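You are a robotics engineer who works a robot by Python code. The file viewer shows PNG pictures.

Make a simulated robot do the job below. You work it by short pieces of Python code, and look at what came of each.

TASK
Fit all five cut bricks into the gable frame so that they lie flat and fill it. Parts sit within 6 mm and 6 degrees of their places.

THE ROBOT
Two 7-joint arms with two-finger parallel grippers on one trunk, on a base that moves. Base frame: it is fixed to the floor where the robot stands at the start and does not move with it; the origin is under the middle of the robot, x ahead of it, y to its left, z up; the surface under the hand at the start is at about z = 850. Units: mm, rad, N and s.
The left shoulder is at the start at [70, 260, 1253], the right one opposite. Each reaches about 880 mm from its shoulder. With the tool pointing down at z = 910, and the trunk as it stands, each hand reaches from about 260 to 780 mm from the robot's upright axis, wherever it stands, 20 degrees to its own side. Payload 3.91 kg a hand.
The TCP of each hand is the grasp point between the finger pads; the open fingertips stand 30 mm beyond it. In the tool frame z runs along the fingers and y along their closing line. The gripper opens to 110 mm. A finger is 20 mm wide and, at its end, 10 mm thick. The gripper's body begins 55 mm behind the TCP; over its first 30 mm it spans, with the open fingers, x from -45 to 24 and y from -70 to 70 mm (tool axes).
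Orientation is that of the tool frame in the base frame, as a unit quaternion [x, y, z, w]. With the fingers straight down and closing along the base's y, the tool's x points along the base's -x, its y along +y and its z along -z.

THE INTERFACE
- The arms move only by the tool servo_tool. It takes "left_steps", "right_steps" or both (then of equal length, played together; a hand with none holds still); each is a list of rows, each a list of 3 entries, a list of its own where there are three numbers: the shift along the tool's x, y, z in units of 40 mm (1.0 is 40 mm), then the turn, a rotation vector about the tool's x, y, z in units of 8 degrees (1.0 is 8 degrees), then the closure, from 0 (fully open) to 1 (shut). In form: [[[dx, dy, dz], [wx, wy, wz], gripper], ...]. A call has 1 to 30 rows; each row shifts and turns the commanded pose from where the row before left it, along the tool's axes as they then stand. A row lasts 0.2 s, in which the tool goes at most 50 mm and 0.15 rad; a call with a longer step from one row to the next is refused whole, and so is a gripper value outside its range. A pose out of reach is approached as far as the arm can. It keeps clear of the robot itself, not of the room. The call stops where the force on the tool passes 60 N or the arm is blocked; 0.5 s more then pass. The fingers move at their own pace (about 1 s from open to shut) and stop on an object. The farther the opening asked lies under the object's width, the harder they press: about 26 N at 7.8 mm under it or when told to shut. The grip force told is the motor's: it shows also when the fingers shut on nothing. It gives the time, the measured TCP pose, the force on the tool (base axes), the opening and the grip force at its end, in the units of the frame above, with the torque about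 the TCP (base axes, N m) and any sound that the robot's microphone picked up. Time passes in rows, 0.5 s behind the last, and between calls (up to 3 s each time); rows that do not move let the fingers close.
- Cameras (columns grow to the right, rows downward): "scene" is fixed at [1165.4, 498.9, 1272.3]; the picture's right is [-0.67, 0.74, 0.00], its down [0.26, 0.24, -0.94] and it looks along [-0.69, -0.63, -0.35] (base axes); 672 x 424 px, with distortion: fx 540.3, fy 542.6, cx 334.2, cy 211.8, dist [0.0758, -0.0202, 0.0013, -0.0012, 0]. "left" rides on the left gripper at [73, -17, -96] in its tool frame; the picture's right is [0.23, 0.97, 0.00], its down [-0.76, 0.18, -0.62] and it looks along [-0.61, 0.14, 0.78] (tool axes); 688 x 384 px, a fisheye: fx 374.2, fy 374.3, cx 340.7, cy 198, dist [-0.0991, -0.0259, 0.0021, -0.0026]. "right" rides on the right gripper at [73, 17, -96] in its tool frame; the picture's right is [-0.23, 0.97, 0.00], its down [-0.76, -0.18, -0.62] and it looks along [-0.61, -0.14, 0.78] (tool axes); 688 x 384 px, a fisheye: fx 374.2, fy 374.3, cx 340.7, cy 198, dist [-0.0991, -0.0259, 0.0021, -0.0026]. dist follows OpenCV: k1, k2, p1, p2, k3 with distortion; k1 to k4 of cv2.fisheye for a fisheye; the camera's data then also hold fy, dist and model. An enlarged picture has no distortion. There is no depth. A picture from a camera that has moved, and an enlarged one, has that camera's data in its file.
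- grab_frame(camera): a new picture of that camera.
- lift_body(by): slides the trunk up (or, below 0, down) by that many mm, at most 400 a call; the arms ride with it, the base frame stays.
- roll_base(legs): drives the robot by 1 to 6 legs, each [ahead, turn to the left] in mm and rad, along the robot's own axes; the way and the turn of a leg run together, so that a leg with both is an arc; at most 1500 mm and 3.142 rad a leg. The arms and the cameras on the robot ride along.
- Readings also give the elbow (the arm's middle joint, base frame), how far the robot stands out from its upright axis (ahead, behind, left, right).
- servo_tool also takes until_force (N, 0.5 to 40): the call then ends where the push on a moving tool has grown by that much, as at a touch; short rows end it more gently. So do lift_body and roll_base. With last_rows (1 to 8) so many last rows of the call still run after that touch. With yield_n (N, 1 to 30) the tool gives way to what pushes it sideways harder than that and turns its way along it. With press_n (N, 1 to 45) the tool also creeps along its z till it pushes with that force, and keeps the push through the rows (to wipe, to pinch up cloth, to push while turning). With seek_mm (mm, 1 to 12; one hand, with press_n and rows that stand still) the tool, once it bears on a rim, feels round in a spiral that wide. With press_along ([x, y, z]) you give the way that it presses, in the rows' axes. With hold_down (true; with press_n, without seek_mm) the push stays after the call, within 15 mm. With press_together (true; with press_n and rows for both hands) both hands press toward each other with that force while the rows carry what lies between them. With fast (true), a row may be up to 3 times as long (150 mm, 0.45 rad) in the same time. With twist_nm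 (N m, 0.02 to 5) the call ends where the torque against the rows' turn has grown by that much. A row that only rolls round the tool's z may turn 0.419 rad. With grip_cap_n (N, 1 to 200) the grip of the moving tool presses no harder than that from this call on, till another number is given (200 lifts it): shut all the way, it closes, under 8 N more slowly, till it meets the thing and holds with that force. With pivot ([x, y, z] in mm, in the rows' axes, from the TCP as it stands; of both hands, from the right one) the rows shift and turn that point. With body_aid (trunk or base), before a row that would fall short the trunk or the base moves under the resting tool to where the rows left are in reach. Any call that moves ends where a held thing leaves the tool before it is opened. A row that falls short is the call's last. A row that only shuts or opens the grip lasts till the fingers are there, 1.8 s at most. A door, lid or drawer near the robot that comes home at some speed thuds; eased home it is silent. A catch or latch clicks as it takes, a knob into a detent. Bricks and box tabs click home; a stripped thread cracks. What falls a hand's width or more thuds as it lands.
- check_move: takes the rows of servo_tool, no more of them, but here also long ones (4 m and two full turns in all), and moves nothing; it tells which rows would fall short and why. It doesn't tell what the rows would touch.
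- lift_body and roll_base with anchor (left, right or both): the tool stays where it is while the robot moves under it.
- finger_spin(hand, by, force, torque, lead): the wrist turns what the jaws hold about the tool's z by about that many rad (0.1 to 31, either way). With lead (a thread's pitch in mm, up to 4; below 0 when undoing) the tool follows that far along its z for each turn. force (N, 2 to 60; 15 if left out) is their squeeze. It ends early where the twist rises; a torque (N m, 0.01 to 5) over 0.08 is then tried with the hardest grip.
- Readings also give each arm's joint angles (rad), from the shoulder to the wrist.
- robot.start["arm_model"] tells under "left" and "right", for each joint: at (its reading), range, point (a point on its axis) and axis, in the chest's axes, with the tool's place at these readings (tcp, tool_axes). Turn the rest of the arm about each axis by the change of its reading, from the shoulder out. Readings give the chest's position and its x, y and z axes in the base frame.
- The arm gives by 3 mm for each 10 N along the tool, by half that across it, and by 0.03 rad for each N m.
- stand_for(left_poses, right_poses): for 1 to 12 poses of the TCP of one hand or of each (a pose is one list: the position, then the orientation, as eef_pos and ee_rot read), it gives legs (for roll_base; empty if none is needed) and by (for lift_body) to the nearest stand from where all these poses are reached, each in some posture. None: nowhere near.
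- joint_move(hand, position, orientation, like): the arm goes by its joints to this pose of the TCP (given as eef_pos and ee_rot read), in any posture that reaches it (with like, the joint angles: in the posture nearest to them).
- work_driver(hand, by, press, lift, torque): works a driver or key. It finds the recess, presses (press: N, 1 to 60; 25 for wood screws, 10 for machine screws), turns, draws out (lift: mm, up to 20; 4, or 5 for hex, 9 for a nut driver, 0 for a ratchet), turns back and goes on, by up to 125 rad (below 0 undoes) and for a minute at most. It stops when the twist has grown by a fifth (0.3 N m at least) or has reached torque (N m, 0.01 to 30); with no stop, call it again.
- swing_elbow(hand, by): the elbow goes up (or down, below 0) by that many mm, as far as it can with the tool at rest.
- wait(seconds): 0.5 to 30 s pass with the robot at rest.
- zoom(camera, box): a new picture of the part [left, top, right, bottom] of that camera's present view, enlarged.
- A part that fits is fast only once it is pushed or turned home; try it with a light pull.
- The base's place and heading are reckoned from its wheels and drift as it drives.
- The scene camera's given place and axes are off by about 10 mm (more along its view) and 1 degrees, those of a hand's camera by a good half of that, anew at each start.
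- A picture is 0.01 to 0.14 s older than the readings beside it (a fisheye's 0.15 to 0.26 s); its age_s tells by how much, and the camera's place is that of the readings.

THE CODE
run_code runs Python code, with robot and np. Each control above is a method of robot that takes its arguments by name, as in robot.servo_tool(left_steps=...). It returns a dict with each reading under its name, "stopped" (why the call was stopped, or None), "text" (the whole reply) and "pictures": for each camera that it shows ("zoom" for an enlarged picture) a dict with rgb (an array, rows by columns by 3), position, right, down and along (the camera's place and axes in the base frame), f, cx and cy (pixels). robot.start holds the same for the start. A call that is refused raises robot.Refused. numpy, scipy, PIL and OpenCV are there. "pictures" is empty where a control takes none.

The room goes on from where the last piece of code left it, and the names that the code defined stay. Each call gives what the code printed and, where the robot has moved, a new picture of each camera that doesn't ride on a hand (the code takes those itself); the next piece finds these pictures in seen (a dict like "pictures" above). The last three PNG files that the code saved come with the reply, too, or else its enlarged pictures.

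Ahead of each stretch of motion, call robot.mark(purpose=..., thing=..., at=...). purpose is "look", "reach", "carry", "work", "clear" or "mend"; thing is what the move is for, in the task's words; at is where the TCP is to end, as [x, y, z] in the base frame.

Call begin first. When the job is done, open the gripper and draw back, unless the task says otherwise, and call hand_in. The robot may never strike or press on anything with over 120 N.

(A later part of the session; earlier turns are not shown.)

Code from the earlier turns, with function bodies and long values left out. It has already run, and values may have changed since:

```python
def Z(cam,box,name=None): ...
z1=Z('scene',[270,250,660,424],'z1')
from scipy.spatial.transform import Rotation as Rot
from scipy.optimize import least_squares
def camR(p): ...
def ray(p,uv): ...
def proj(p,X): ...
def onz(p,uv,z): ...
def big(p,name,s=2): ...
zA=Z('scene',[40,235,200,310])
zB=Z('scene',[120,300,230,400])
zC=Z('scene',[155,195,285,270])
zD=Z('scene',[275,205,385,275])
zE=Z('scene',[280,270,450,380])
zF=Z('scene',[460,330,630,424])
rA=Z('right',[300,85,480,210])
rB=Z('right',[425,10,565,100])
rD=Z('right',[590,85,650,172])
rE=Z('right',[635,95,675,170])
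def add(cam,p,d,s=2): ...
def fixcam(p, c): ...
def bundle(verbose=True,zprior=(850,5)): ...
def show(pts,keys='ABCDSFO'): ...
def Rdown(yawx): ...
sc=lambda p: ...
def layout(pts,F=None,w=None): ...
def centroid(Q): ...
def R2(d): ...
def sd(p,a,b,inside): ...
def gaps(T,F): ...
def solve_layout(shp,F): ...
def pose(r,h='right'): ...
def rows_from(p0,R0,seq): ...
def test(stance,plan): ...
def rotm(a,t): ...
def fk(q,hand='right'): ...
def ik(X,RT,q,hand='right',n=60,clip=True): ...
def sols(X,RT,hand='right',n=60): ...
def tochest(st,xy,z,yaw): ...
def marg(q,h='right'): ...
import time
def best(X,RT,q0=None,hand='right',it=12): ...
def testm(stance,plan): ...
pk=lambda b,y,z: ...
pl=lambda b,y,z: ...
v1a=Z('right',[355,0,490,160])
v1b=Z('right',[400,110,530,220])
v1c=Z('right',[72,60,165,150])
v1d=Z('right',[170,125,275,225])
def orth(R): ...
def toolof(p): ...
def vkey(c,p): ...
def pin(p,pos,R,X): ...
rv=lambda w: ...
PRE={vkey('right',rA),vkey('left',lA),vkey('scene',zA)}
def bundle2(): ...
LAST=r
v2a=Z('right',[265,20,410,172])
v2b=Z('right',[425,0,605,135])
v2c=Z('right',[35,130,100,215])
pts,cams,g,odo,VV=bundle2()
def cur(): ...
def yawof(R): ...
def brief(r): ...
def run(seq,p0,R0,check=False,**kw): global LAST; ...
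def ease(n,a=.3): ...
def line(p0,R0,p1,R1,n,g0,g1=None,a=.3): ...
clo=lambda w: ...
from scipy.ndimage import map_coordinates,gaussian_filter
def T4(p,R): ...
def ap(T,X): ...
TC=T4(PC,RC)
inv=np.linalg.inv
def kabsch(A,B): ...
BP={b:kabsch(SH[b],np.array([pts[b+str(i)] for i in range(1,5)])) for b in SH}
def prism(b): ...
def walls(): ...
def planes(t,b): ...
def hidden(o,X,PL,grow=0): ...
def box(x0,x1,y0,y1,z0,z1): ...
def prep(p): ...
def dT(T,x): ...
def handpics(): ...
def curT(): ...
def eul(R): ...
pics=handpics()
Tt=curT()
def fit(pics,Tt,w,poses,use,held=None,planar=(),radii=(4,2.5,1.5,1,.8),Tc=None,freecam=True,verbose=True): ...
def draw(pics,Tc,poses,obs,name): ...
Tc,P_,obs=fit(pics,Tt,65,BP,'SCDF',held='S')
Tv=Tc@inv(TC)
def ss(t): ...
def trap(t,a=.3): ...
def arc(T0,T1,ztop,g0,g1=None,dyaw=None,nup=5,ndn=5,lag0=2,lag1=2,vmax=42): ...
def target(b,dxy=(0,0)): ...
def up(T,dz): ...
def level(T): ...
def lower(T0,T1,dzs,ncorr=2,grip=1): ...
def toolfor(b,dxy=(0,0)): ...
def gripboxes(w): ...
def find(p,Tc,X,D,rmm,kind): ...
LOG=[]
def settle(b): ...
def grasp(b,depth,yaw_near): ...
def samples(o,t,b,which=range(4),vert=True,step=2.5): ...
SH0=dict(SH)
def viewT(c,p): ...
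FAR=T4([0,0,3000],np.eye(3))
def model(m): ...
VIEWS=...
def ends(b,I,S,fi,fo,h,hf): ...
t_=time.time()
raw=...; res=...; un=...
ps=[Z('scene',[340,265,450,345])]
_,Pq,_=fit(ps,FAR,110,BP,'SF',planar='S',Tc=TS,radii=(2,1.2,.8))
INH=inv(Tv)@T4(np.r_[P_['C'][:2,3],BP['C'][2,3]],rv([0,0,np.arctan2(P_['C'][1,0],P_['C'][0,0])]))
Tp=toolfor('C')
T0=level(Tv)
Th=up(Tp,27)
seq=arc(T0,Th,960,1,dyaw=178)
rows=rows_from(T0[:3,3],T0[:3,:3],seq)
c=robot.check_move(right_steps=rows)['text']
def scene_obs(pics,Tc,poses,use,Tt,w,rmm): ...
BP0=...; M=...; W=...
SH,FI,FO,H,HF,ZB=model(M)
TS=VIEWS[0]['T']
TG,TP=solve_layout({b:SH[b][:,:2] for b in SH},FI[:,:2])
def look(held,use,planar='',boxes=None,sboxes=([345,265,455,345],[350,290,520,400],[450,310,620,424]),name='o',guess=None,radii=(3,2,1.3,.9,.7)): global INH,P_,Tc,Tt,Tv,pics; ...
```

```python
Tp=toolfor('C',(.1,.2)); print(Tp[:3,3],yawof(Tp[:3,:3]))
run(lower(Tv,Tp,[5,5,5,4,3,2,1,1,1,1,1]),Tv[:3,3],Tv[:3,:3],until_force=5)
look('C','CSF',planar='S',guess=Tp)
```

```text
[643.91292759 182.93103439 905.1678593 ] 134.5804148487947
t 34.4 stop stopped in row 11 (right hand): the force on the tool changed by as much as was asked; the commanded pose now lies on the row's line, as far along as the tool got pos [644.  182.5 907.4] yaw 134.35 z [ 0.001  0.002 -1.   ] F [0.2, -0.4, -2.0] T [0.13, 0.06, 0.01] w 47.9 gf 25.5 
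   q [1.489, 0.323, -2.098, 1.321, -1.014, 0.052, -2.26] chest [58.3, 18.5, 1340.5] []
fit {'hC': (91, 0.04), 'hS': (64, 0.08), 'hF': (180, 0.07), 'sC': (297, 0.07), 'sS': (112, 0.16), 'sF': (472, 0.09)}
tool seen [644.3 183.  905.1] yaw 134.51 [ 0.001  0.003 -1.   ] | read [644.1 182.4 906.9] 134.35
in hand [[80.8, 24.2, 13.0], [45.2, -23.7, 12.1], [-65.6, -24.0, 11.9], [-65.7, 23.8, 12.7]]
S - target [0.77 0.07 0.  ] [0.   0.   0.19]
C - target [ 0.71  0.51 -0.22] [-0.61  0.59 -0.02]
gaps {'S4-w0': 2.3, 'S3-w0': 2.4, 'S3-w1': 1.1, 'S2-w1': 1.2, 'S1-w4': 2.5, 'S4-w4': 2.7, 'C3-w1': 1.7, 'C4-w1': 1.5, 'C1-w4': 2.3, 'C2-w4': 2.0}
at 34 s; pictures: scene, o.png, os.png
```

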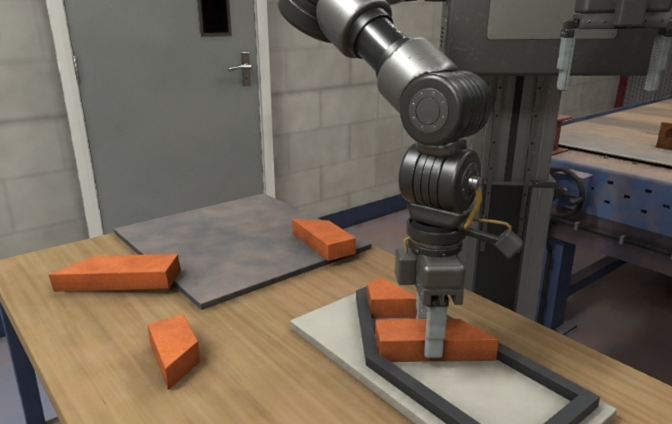

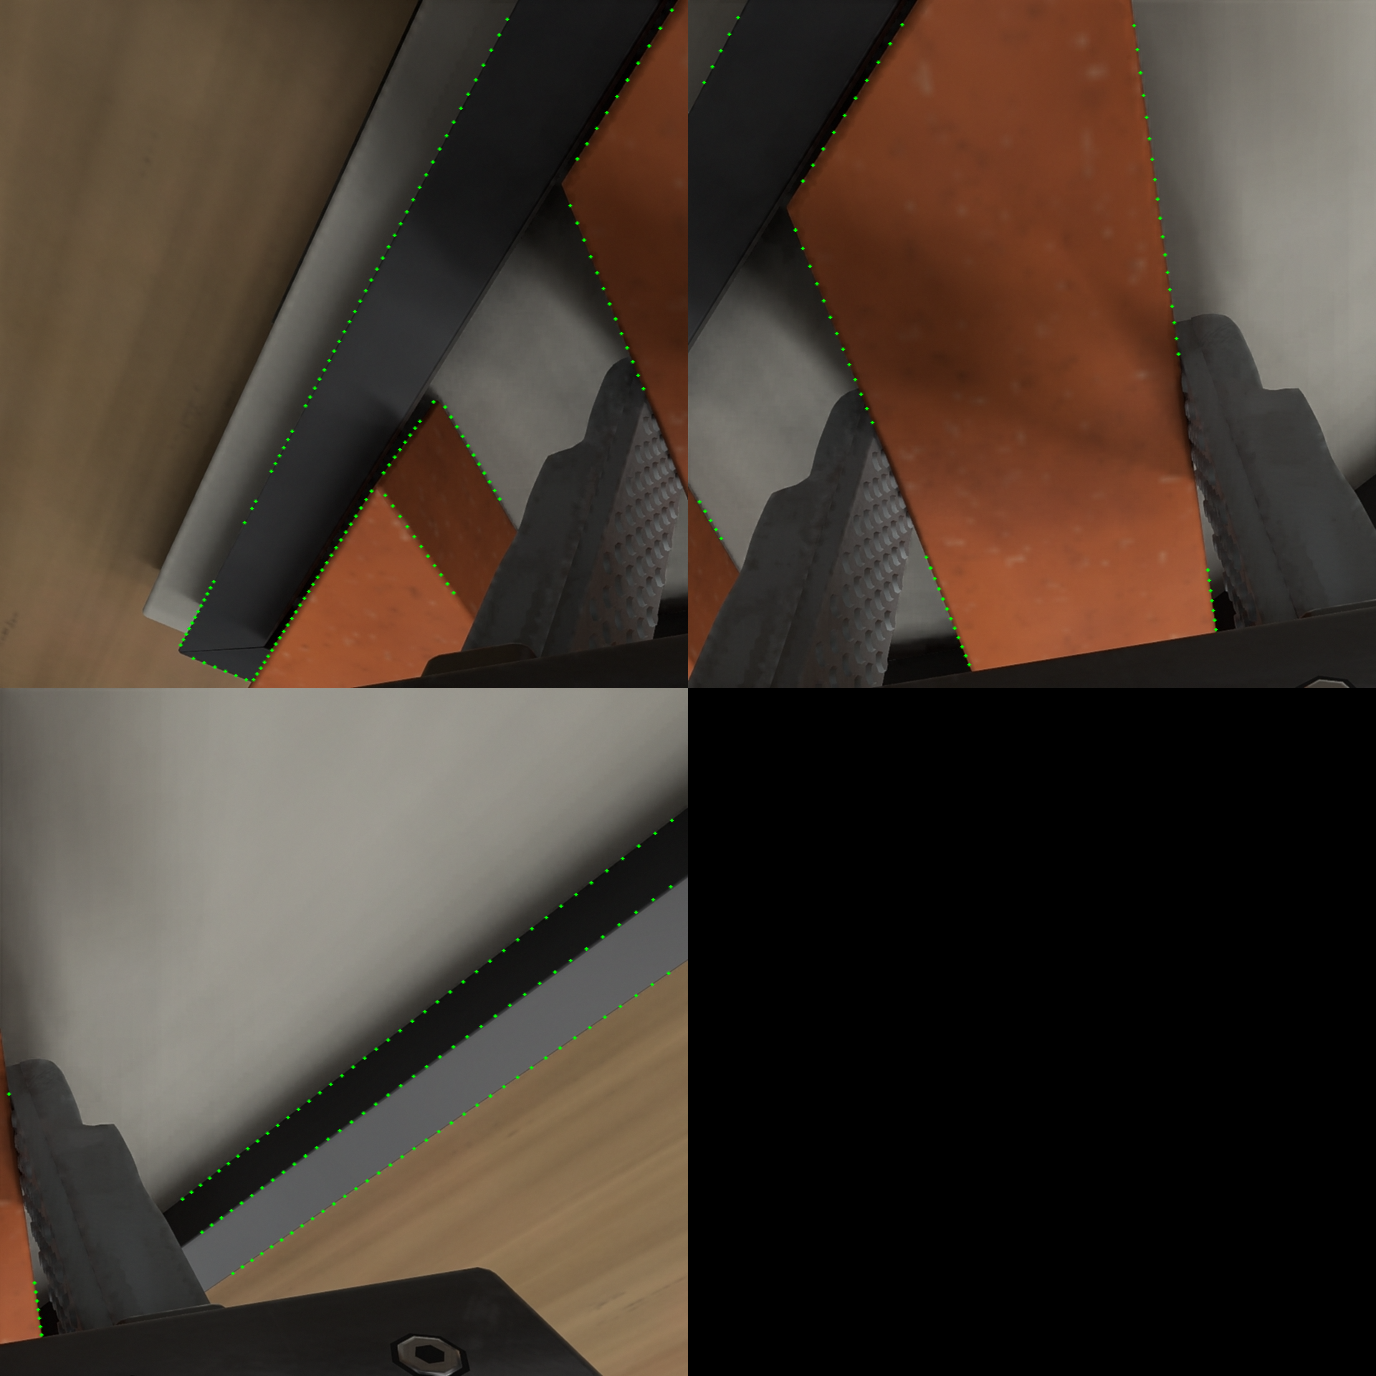

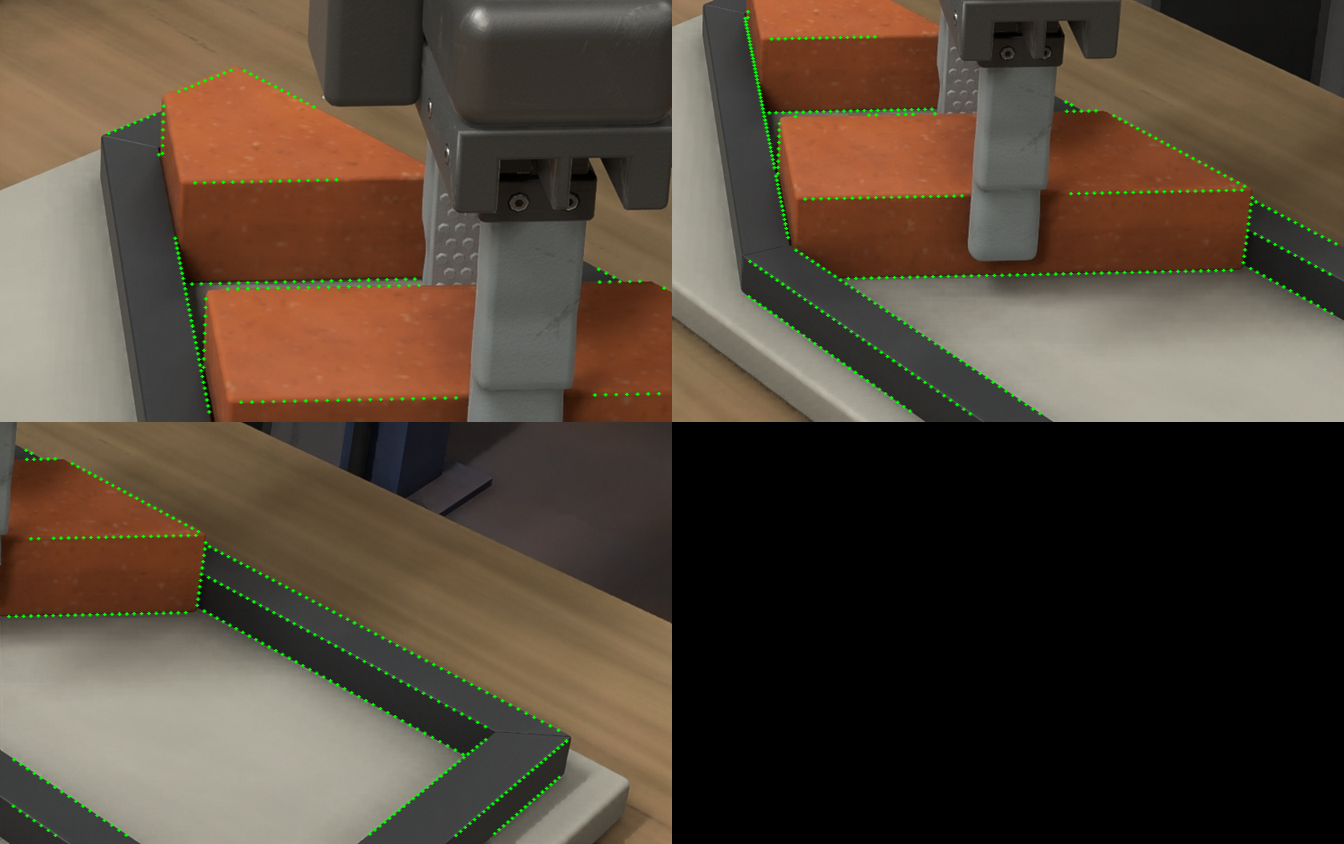

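```python
settle('C'); T0=Tv.copy()
Tg=grasp('B',7,71); print(Tg[:3,3],yawof(Tg[:3,:3]))
Th=up(Tg,32)
seq=arc(T0,Th,955,clo(62),clo(66),lag0=3,lag1=1)
c=robot.check_move(right_steps=rows_from(T0[:3,3],T0[:3,:3],seq+[(Tg[:3,3],Tg[:3,:3],.4)]))['text']; print(c); assert 'every row' in c
robot.mark(purpose='clear',thing='long narrow cut brick',at=up(T0,30)[:3,3].tolist())
run([(T0[:3,3],T0[:3,:3],clo(62))],T0[:3,3],T0[:3,:3])
robot.mark(purpose='reach',thing='short narrow cut brick',at=Tg[:3,3].tolist())
run(seq,T0[:3,3],T0[:3,:3])
RB=.7; INT=0
def samples(o,t,b,which=range(4),vert=True,step=2.5):
    rb=RB if vert else .35
    PL=planes(t,b); vis=PL[:,:3]@o+PL[:,3]; E=[]
    for i in which:
        j=(i+1)%4; dist=np.linalg.norm(o-(t[i]+t[j])/2)
        if vis[i]<0 or vis[i]/dist>.12: E.append((t[i],t[j],i,PL[i,:3],PL[4,:3],vis[i]<0))
        if vis[i]/dist>.12: E.append((b[i],b[j],4+i,PL[i,:3],PL[5,:3],True))
        if vert and vis[i]*vis[(i-1)%4]<0: E.append((t[i],b[i],8+i,None,None,True))
    X=[];D=[];I=[]
    for a,c,k,n1,n2,sil in E:
        L=np.linalg.norm(c-a); d=(c-a)/L; off=0
        if n1 is not None:
            bis=(n1+n2)/np.sqrt(2)
            m=np.cross(d,a-o); m/=np.linalg.norm(m); m*=np.sign(m@bis)
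            off=(rb if k<4 else rb*BOT)*((m if sil else (n1 if INT and vert else bis))-n1-n2)
        for s in np.arange(3,L-3,step): X.append(a+d*s+off);D.append(d);I.append(k)
    return np.array(X).reshape(-1,3),np.array(D).reshape(-1,3),np.array(I)
SAVE=(M.copy(),dict(BP0),[v['T'].copy() for v in VIEWS]); RES={}
for RB,INT,BOT in ((.7,1,1),(.7,1,0),(1.1,1,0),(.3,1,0),(.7,0,0)):
    M,BP0=SAVE[0].copy(),dict(SAVE[1])
    for v,T in zip(VIEWS,SAVE[2]): v['T']=T.copy()
    for rmm in (1.2,.9):
        SH,FI,FO,H,HF,ZB=model(M); cur_m=(SH,FI,FO,H,HF); ALL=[]
        for vi,v in enumerate(VIEWS):
            for b,p,X,uv,n,sc_,I in scene_obs(v['pics'],v['T'],{**BP0,**v.get('P',{})},v['use'],FAR if v['w'] is None else v['T']@inv(TC),v['w'] or 110,rmm):
                U,ii=np.unique(I,return_inverse=True); E=ends(b,U,*cur_m)[ii]; d=E[:,1]-E[:,0]; s=(((X-E[:,0])*d).sum(1)/(d*d).sum(1))[:,None]
                ALL.append((vi,b,p,U,ii,s,X-E[:,0]-s*d,uv,n,sc_))
        x=np.zeros(38+6*len(VIEWS))
        for cs in (rmm,.4,.25):
            W=1/np.sqrt(1+(raw(x)/cs)**2); x=least_squares(res,x,x_scale='jac',max_nfev=3).x
        rr=raw(x); M,BP0,Ts=un(x)
        for v,T in zip(VIEWS,Ts): v['T']=T
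    RES[RB,INT,BOT]=(M.copy(),dict(BP0),Ts)
    print((RB,INT,BOT),len(rr),np.median(np.abs(rr)).round(3),np.abs(rr).mean().round(3),M.round(2).tolist(),BP0['C'][2,3].round(1),BP0['B'][2,3].round(1))
```

```text
[859.18182303 -63.32885374 902.28756363] 70.80151212969086
every row is in reach
t 35.5 stop None pos [643.5 182.8 905.4] yaw 134.35 z [ 0.001  0.002 -1.   ] F [0.7, -0.3, 0.5] T [-0.01, -0.01, -0.01] w 62.9 gf 0.1 
   q [1.487, 0.325, -2.098, 1.323, -1.012, 0.051, -2.26] chest [58.1, 18.5, 1340.6] ['left_mean force: [0.0, 0.03, 0.17]', 'right_mean force: [0.09, 0.01, -0.15]']
t 38.9 stop None pos [857.3 -66.4 936.4] yaw 70.46 z [-0.003 -0.002 -1.   ] F [-1.0, 0.1, 0.7] T [0.03, 0.04, -0.03] w 65.6 gf 0.1 
   q [1.45, 0.653, -2.098, 0.688, -1.089, 0.386, -2.026] chest [58.4, 18.6, 1340.6] []
(0.7, 1, 1) 6959 0.111 0.146 [36.83, 47.6, 57.59, 71.13, 108.73, 146.21, 140.88, 186.24, 31.66, 310.87, 120.86, 30.8, 15.62, 13.57, 571.31, 51.34, 81.4, 861.61] 891.1 879.6
(0.7, 1, 0) 6964 0.106 0.145 [36.83, 47.6, 57.6, 71.12, 108.58, 146.19, 140.91, 186.22, 31.29, 310.89, 120.89, 30.8, 15.61, 13.38, 571.32, 51.37, 81.4, 861.74] 891.0 879.6
(1.1, 1, 0) 6956 0.109 0.147 [36.84, 47.57, 57.56, 71.06, 108.54, 146.14, 140.84, 186.16, 31.59, 310.87, 120.88, 30.8, 15.61, 13.39, 571.27, 51.3, 81.4, 861.68] 891.3 879.8
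(0.3, 1, 0) 6967 0.112 0.149 [36.83, 47.62, 57.63, 71.17, 108.82, 146.22, 140.99, 186.29, 30.97, 310.85, 120.87, 30.81, 15.61, 13.39, 571.32, 51.38, 81.4, 861.74] 890.7 879.4
(0.7, 0, 0) 6948 0.117 0.16 [36.8, 47.81, 57.85, 71.5, 109.6, 146.53, 141.3, 186.62, 30.78, 310.83, 120.85, 30.86, 15.61, 13.39, 571.27, 51.38, 81.39, 861.68] 890.6 879.2
at 39 s; pictures: scene
```

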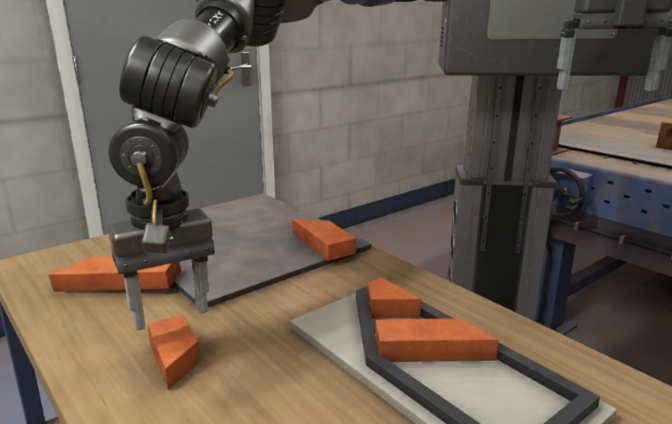

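```python
RB,INT,BOT=.7,1,0; M,BP0,Ts=RES[RB,INT,BOT]; TS=Ts[0]
SH,FI,FO,H,HF,ZB=model(M)
TG,TP=solve_layout({b:SH[b][:,:2] for b in SH},FI[:,:2]); print({k:round(float(v),2) for k,v in gaps(TG,FI[:,:2]).items()})
for b in 'ABD': BP[b]=BP0[b]
for b in 'SC': BP[b][2,3]=ZB+H
look(None,'BSCF',planar='SC',boxes=([40,80,130,220],[215,0,465,255]),sboxes=([120,300,230,400],[345,265,455,345],[350,290,520,400]),guess=Th)
```

```text
{'S4-w0': 2.41, 'S3-w0': 2.37, 'S3-w1': 1.8, 'S2-w1': 1.74, 'S1-w4': 2.04, 'S4-w4': 1.93, 'B3-w1': 2.03, 'B4-w1': 1.84, 'B1-w4': 2.03, 'B2-w4': 1.79, 'C3-w1': 1.98, 'C4-w1': 1.77, 'C1-w4': 1.97, 'C2-w4': 1.71, 'D2-w4': 1.78, 'D3-w4': 1.96, 'D3-w3': 2.07, 'D4-w3': 2.17, 'A3-w3': 1.97, 'A4-w3': 2.03, 'A4-w2': 1.84, 'A1-w2': 2.03, 'S1-B': 2.39, 'S2-B': 2.2, 'B1-C': 2.26, 'B4-C': 2.21, 'D1-C': 2.24, 'D2-C': 2.05, 'A1-C': 2.12, 'A2-C': 1.88, 'D1-A': 2.01, 'D4-A': 1.89}
fit {'hB': (89, 0.04), 'hF': (56, 0.06), 'sB': (109, 0.12), 'sS': (185, 0.06), 'sC': (277, 0.09), 'sF': (329, 0.09)}
tool seen [858.2 -65.3 937.4] yaw 70.72 [-0.0028 -0.0004 -1.    ] | read [857.3 -66.5 936.1] 70.50
S - target [ 1.   -0.18  0.  ] [0.   0.   0.02]
C - target [1.14 0.76 0.  ] [ 0.    0.   -0.05]
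gaps {'S4-w0': 2.4, 'S3-w0': 2.3, 'S3-w1': 1.0, 'S2-w1': 0.9, 'S1-w4': 3.0, 'S4-w4': 3.0, 'C3-w1': 1.7, 'C4-w1': 1.5, 'C1-w4': 3.0, 'C2-w4': 2.7}
at 39 s; pictures: o.png, os.png
```

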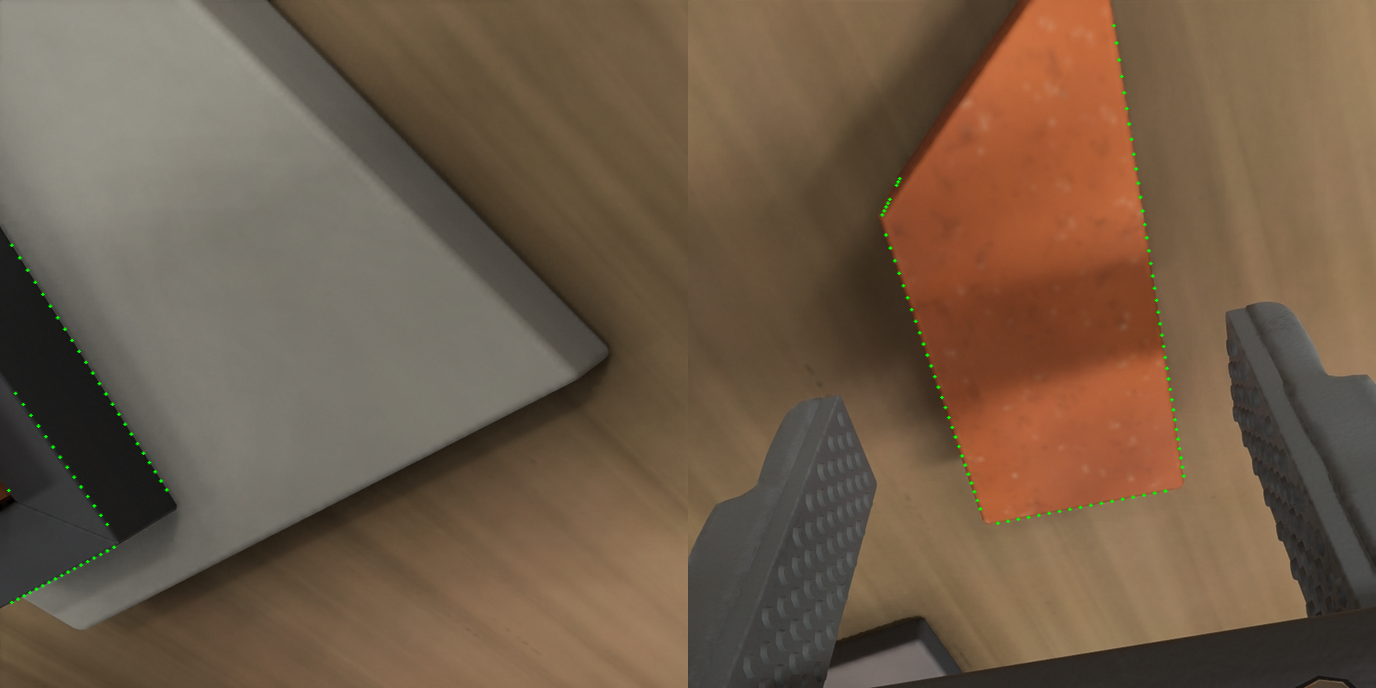

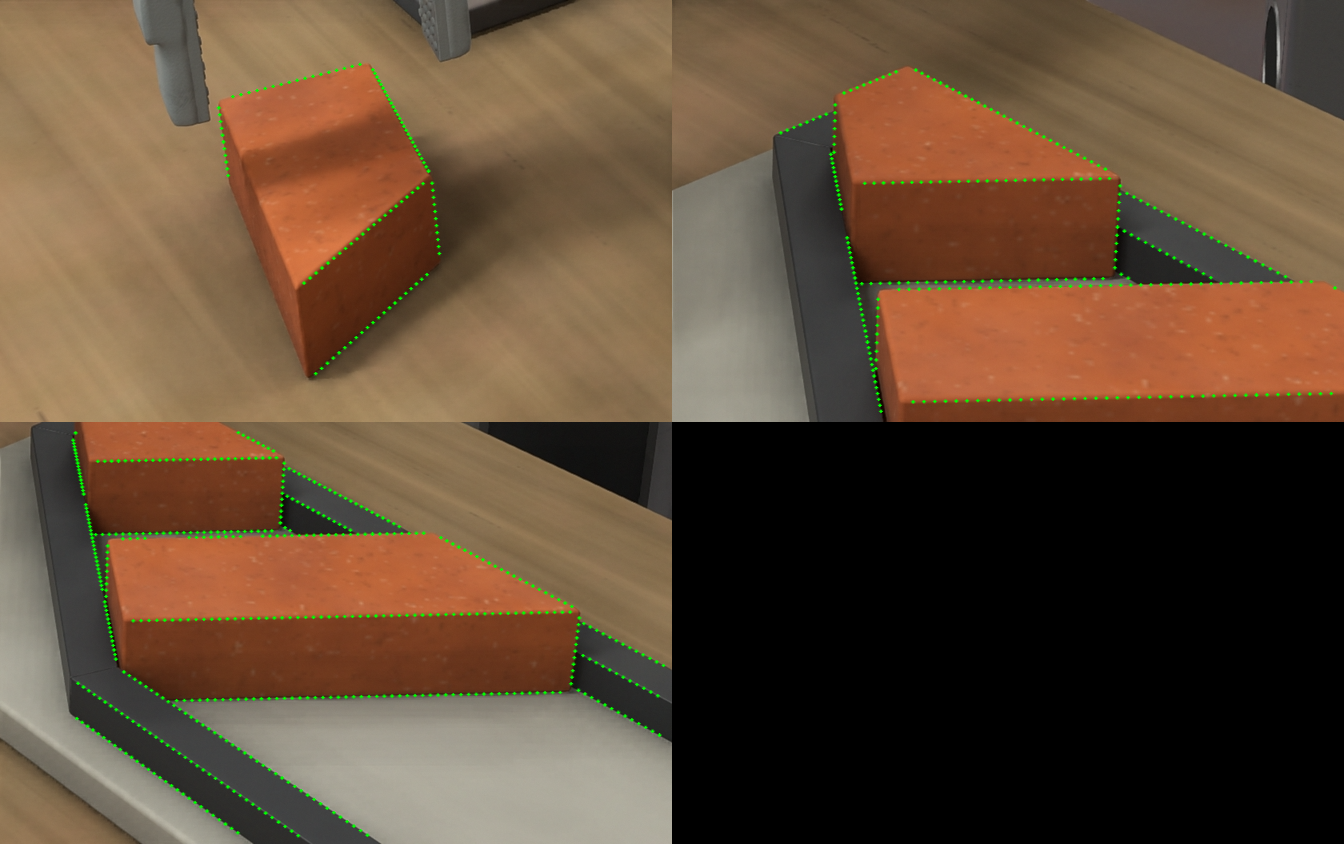

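```python
Tg=grasp('B',7.7,71); T0=Tv.copy(); pg,Rg=Tg[:3,3],Tg[:3,:3]
run(line(T0[:3,3],T0[:3,:3],pg,Rg,5,clo(66)),T0[:3,3],T0[:3,:3])
bx=dict(boxes=([40,80,130,220],[215,0,465,255]),sboxes=([120,300,230,400],))
look(None,'BF',guess=Tg,**bx)
INH=inv(Tv)@BP['B']; print('before closing',ap(INH,SH['B']).round(1).tolist(),INH[:3,3])
if 6.3<30-INH[2,3]<9.5:
    run([(pg,Rg,1)],pg,Rg)
    look('B','BF',guess=Tv,**bx)
big(Z('scene',[120,300,230,400]),'s')
```

```text
t 40.2 stop None pos [858.3 -63.6 899.6] yaw 70.62 z [-0.003 -0.002 -1.   ] F [1.2, -0.1, 0.4] T [0.0, -0.02, 0.0] w 65.6 gf 0.1 
   q [1.358, 0.567, -2.157, 0.517, -1.014, 0.485, -2.037] chest [58.4, 18.5, 1340.6] []
fit {'hB': (95, 0.04), 'sB': (98, 0.11)}
tool seen [858.7 -63.2 901.6] yaw 70.86 [-0.0018 -0.0003 -1.    ] | read [858.2 -63.5 899.4] 70.56
S - target [ 1.   -0.18  0.  ] [0.   0.   0.02]
C - target [1.14 0.76 0.  ] [ 0.    0.   -0.05]
gaps {'S4-w0': 2.4, 'S3-w0': 2.3, 'S3-w1': 1.0, 'S2-w1': 0.9, 'S1-w4': 3.0, 'S4-w4': 3.0, 'C3-w1': 1.7, 'C4-w1': 1.5, 'C1-w4': 3.0, 'C2-w4': 2.7}
before closing [[63.1, 24.3, 21.9], [27.3, -23.2, 22.0], [-45.6, -23.1, 22.1], [-45.5, 24.5, 22.0]] [ 0.41994647  2.20347972 21.99702196]
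t 42.0 stop None pos [858.  -63.3 899.2] yaw 70.62 z [ 0.002 -0.006 -1.   ] F [0.3, 0.8, -0.8] T [-0.01, 0.0, 0.03] w 47.6 gf 26.2 
   q [1.36, 0.572, -2.145, 0.532, -1.019, 0.463, -2.033] chest [58.6, 18.5, 1340.6] ['left_mean force: [-0.05, -0.11, 0.18]', 'right_mean force: [0.24, 0.31, 0.06]']
fit {'hB': (68, 0.03), 'sB': (84, 0.14)}
tool seen [859.9 -62.1 898.6] yaw 70.76 [ 0.0006 -0.001  -1.    ] | read [858.4 -63.3 899. ] 70.59
in hand [[62.3, 23.9, 18.3], [26.6, -23.7, 17.9], [-46.3, -23.7, 18.3], [-46.3, 23.9, 18.9]]
S - target [ 1.   -0.18  0.  ] [0.   0.   0.02]
C - target [1.14 0.76 0.  ] [ 0.    0.   -0.05]
gaps {'S4-w0': 2.4, 'S3-w0': 2.3, 'S3-w1': 1.0, 'S2-w1': 0.9, 'S1-w4': 3.0, 'S4-w4': 3.0, 'C3-w1': 1.7, 'C4-w1': 1.5, 'C1-w4': 3.0, 'C2-w4': 2.7}
at 42 s; pictures: scene, o.png, os.png, s.png
```

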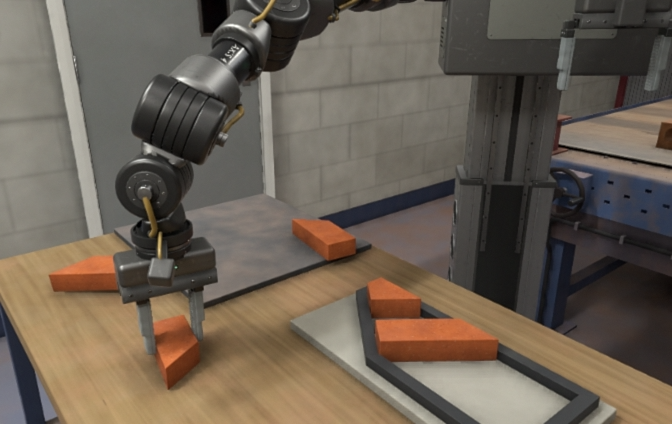

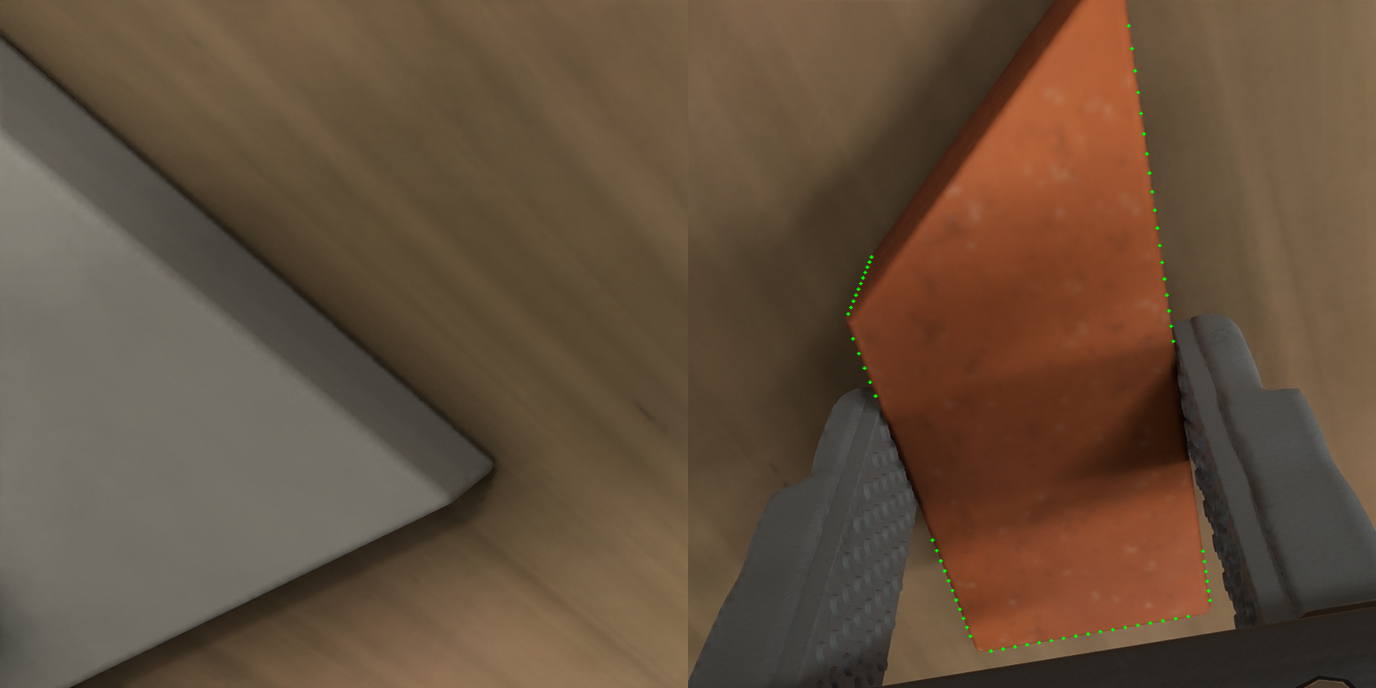

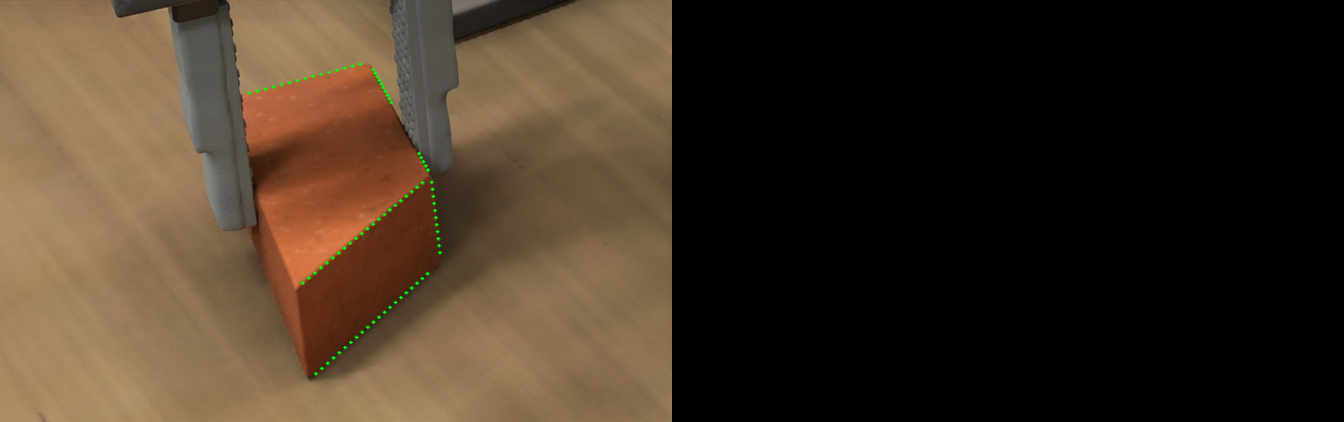

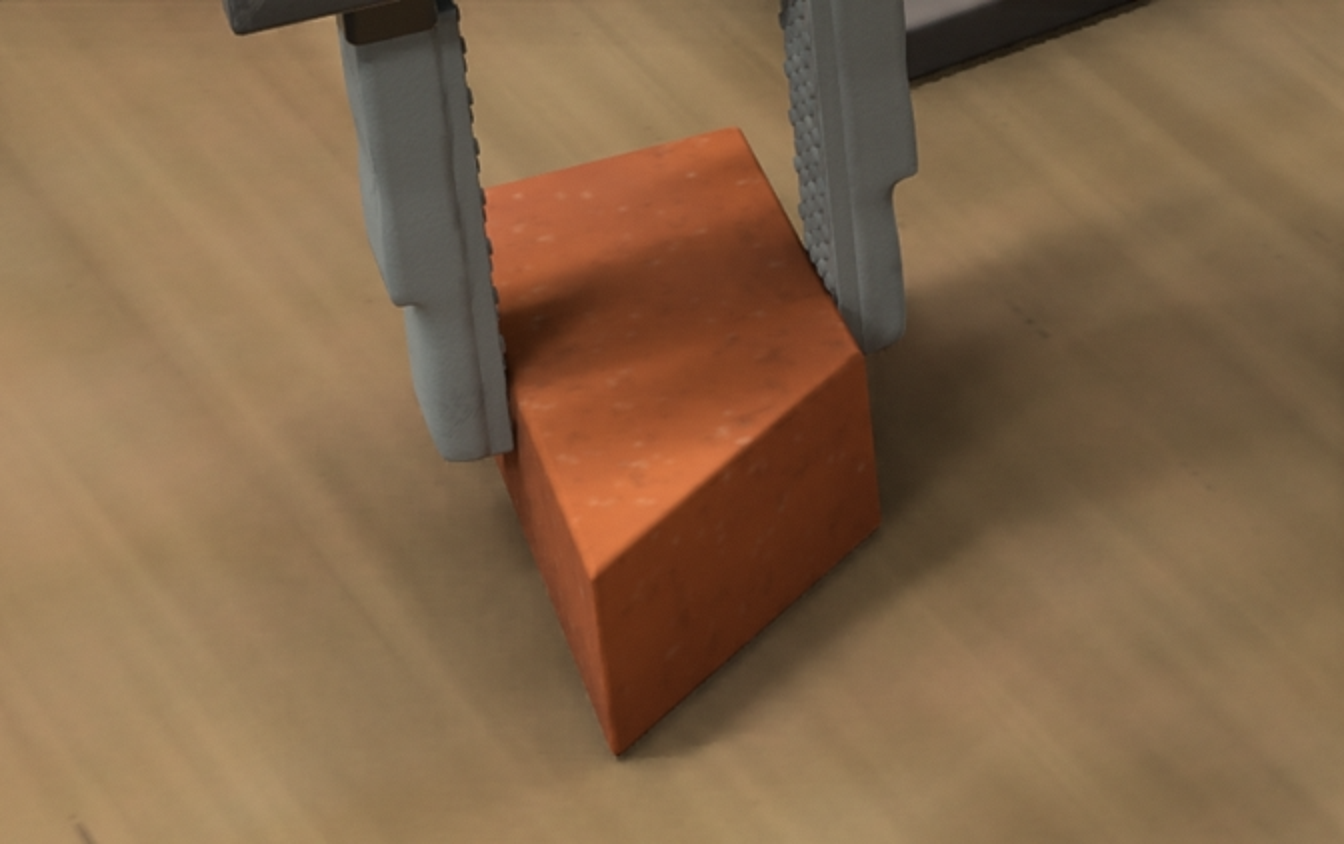

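```python
def find(p,Tc,X,D,rmm,kind):
    c=ap(inv(Tc),X); ok=c[:,2]>20
    uv=pin(p,Tc[:3,3],Tc[:3,:3],X); t=pin(p,Tc[:3,3],Tc[:3,:3],X+D*.5)-uv; t/=np.linalg.norm(t,axis=1,keepdims=True)+1e-9; n=np.c_[-t[:,1],t[:,0]]
    hh,ww=p['rgb'].shape[:2]; ok&=(uv[:,0]>8)&(uv[:,0]<ww-8)&(uv[:,1]>8)&(uv[:,1]<hh-8)
    idx=np.where(ok)[0]
    if not len(idx): return idx,np.zeros((0,2)),np.zeros((0,2)),np.zeros(0)
    uv,n,t=uv[idx],n[idx],t[idx]; sc_=p['f']/c[idx,2]; rp=np.maximum(rmm*sc_,2.5); M=rp.max()
    s=np.arange(-M-4,M+4.01,.5); G=0; C=[]
    for ch in prep(p):
        pr_=0
        for o in (-3,0,3):
            q=uv[:,None]+n[:,None]*s[None,:,None]+t[:,None]*o
            pr_=pr_+map_coordinates(ch,[q[...,1],q[...,0]],order=1,mode='nearest')/3
        G=G+(np.gradient(pr_,axis=1)*2)**2; C.append(pr_**2/255)
    if kind!='F': G=G+(np.gradient(450*(C[0]-C[1])/(C[0]+C[1]+50),axis=1)*2)**2
    m=((C[1]<115)&(C[0]<C[2]*1.2+4)) if kind=='F' else (C[0]>C[1]*1.55)
    m=np.roll(m,6,1)|np.roll(m,-6,1)
    G=gaussian_filter(np.sqrt(G),(0,1)); Gm=np.where((np.abs(s)[None]<=rp[:,None])&m,G,0); k=Gm.argmax(1).clip(1,len(s)-2); a=np.arange(len(k))
    y0,y1,y2=G[a,k-1],G[a,k],G[a,k+1]; good=(Gm[a,k]>3.5)&(y1>=y0)&(y1>=y2)
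    off=s[k]+.25*(y0-y2)/(y0-2*y1+y2-1e-9)
    return idx[good],(uv+n*off[:,None])[good],n[good],sc_[good]
for v,T in zip(VIEWS,RES[RB,INT,BOT][2]): v['T']=T.copy()
for rmm in (1.2,.9):
    SH,FI,FO,H,HF,ZB=model(M); cur_m=(SH,FI,FO,H,HF); ALL=[]
    for vi,v in enumerate(VIEWS):
        for b,p,X,uv,n,sc_,I in scene_obs(v['pics'],v['T'],{**BP0,**v.get('P',{})},v['use'],FAR if v['w'] is None else v['T']@inv(TC),v['w'] or 110,rmm):
            U,ii=np.unique(I,return_inverse=True); E=ends(b,U,*cur_m)[ii]; d=E[:,1]-E[:,0]; s=(((X-E[:,0])*d).sum(1)/(d*d).sum(1))[:,None]
            ALL.append((vi,b,p,U,ii,s,X-E[:,0]-s*d,uv,n,sc_))
    x=np.zeros(38+6*len(VIEWS))
    for cs in (rmm,.4,.25):
        W=1/np.sqrt(1+(raw(x)/cs)**2); x=least_squares(res,x,x_scale='jac',max_nfev=3).x
    rr=raw(x); M,BP0,Ts=un(x)
    for v,T in zip(VIEWS,Ts): v['T']=T
print(len(rr),np.median(np.abs(rr)).round(3),np.abs(rr).mean().round(3),M.round(2).tolist(),BP0['C'][2,3].round(1),BP0['B'][2,3].round(1))
TS=Ts[0]; SH,FI,FO,H,HF,ZB=model(M)
TG,TP=solve_layout({b:SH[b][:,:2] for b in SH},FI[:,:2]); print({k:round(float(v),2) for k,v in gaps(TG,FI[:,:2]).items()})
for b in 'ABD': BP[b]=BP0[b]
for b in 'SC': BP[b][2,3]=ZB+H
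look('B','BSCF',planar='SC',boxes=([40,80,130,220],[215,0,465,255]),sboxes=([120,300,230,400],[345,265,455,345],[350,290,520,400]),guess=Tv)
def slot(b):
    Q={k:ap(BP[k],SH[k])[:,:2] for k in BP if k!=b and np.linalg.norm(BP[k][:2,3]-TP[k][:2])<20}
    def f(x):
        G=gaps({**Q,b:SH[b][:,:2]@R2(x[2]).T+x[:2]},FI[:,:2]); return {k:v for k,v in G.items() if b in k}
    x=least_squares(lambda x:np.exp(-np.array(list(f(x).values()))),TP[b]).x
    print('slot',b,(x-TP[b]).round(2),{k:round(float(v),1) for k,v in f(x).items()}); TP[b]=x
TP0={b:TP[b].copy() for b in TP}
slot('B')
Tp=toolfor('B'); print(Tp[:3,3],yawof(Tp[:3,:3]))
T0=level(Tv); Th=up(Tp,H+10)
seq=arc(T0,Th,966,1,nup=6,lag0=2,lag1=2,vmax=38)
c=robot.check_move(right_steps=rows_from(T0[:3,3],T0[:3,:3],seq))['text']; print(len(seq),c); assert 'every row' in c
robot.mark(purpose='carry',thing='short narrow cut brick',at=up(Tp,12)[:3,3].tolist())
run(seq,T0[:3,3],T0[:3,:3])
look('B','BSCF',planar='SC',sboxes=([345,255,475,340],[350,290,520,400],[450,310,620,424]))
```

```text
7022 0.107 0.148 [36.81, 47.71, 57.73, 71.26, 108.34, 146.33, 141.22, 186.42, 31.35, 311.04, 120.95, 30.84, 15.63, 13.37, 571.43, 51.53, 81.39, 861.8] 891.2 879.7
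{'S4-w0': 2.3, 'S3-w0': 2.27, 'S3-w1': 1.76, 'S2-w1': 1.71, 'S1-w4': 1.95, 'S4-w4': 1.87, 'B3-w1': 2.07, 'B4-w1': 1.93, 'B1-w4': 2.09, 'B2-w4': 1.92, 'C3-w1': 1.9, 'C4-w1': 1.71, 'C1-w4': 1.88, 'C2-w4': 1.65, 'D2-w4': 1.72, 'D3-w4': 1.89, 'D3-w3': 2.01, 'D4-w3': 2.11, 'A3-w3': 1.94, 'A4-w3': 2.0, 'A4-w2': 1.78, 'A1-w2': 1.97, 'S1-B': 2.25, 'S2-B': 2.12, 'B1-C': 2.27, 'B4-C': 2.15, 'D1-C': 2.16, 'D2-C': 2.01, 'A1-C': 2.08, 'A2-C': 1.87, 'D1-A': 1.93, 'D4-A': 1.82}
fit {'hB': (67, 0.07), 'sB': (85, 0.09), 'sS': (185, 0.07), 'sC': (284, 0.09), 'sF': (329, 0.08)}
tool seen [859.9 -62.2 898.1] yaw 70.73 [ 0.0013 -0.0026 -1.    ] | read [858.4 -63.3 899. ] 70.59
in hand [[62.4, 23.9, 17.9], [26.6, -23.8, 17.6], [-46.0, -23.6, 18.0], [-45.9, 24.1, 18.6]]
S - target [ 0.97 -0.18  0.  ] [0.   0.   0.04]
C - target [1.15 0.83 0.  ] [ 0.    0.   -0.03]
gaps {'S4-w0': 2.3, 'S3-w0': 2.2, 'S3-w1': 0.9, 'S2-w1': 0.9, 'S1-w4': 2.9, 'S4-w4': 2.9, 'C3-w1': 1.7, 'C4-w1': 1.5, 'C1-w4': 2.9, 'C2-w4': 2.7}
slot B [ 0.53  1.21 -0.08] {'B3-w1': 2.6, 'B4-w1': 2.4, 'B1-w4': 2.5, 'B2-w4': 2.3, 'S1-B': 3.0, 'S2-B': 2.7, 'B1-C': 2.4, 'B4-C': 2.4}
[622.52076019 135.15703823 911.21155544] 134.22324370632225
16 every row is in reach
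t 45.7 stop None pos [621.2 132.8 955. ] yaw 133.95 z [ 0.001 -0.003 -1.   ] F [0.4, -1.4, -3.2] T [0.02, 0.0, -0.02] w 47.6 gf 25.3 
   q [1.567, 0.487, -2.028, 1.648, -1.117, -0.037, -2.136] chest [58.5, 18.5, 1341.0] []
fit {'hB': (80, 0.04), 'hS': (26, 0.14), 'hC': (42, 0.02), 'hF': (321, 0.07), 'sB': (182, 0.11), 'sS': (73, 0.05), 'sC': (343, 0.06), 'sF': (502, 0.1)}
tool seen [621.5 135.4 953. ] yaw 134.18 [ 0.0007 -0.003  -1.    ] | read [620.9 133.4 954.7] 133.99
in hand [[61.7, 23.9, 18.7], [26.1, -23.8, 18.6], [-46.6, -23.9, 18.9], [-46.6, 23.8, 19.0]]
S - target [ 0.57 -0.44  0.  ] [ 0.    0.   -0.02]
B - target [-0.51 -0.31 41.03] [-0.18  0.23 -0.22]
C - target [0.96 0.78 0.  ] [ 0.   0.  -0.1]
gaps {'S4-w0': 2.0, 'S3-w0': 1.9, 'S3-w1': 1.1, 'S2-w1': 1.0, 'S1-w4': 2.6, 'S4-w4': 2.5, 'B3-w1': 2.8, 'B4-w1': 2.5, 'B1-w4': 2.2, 'B2-w4': 1.7, 'C3-w1': 1.8, 'C4-w1': 1.6, 'C1-w4': 2.8, 'C2-w4': 2.5, 'S1-B': 2.8, 'S2-B': 2.3, 'B1-C': 2.7, 'B4-C': 3.0}
at 46 s; pictures: scene, o.png, os.png
```

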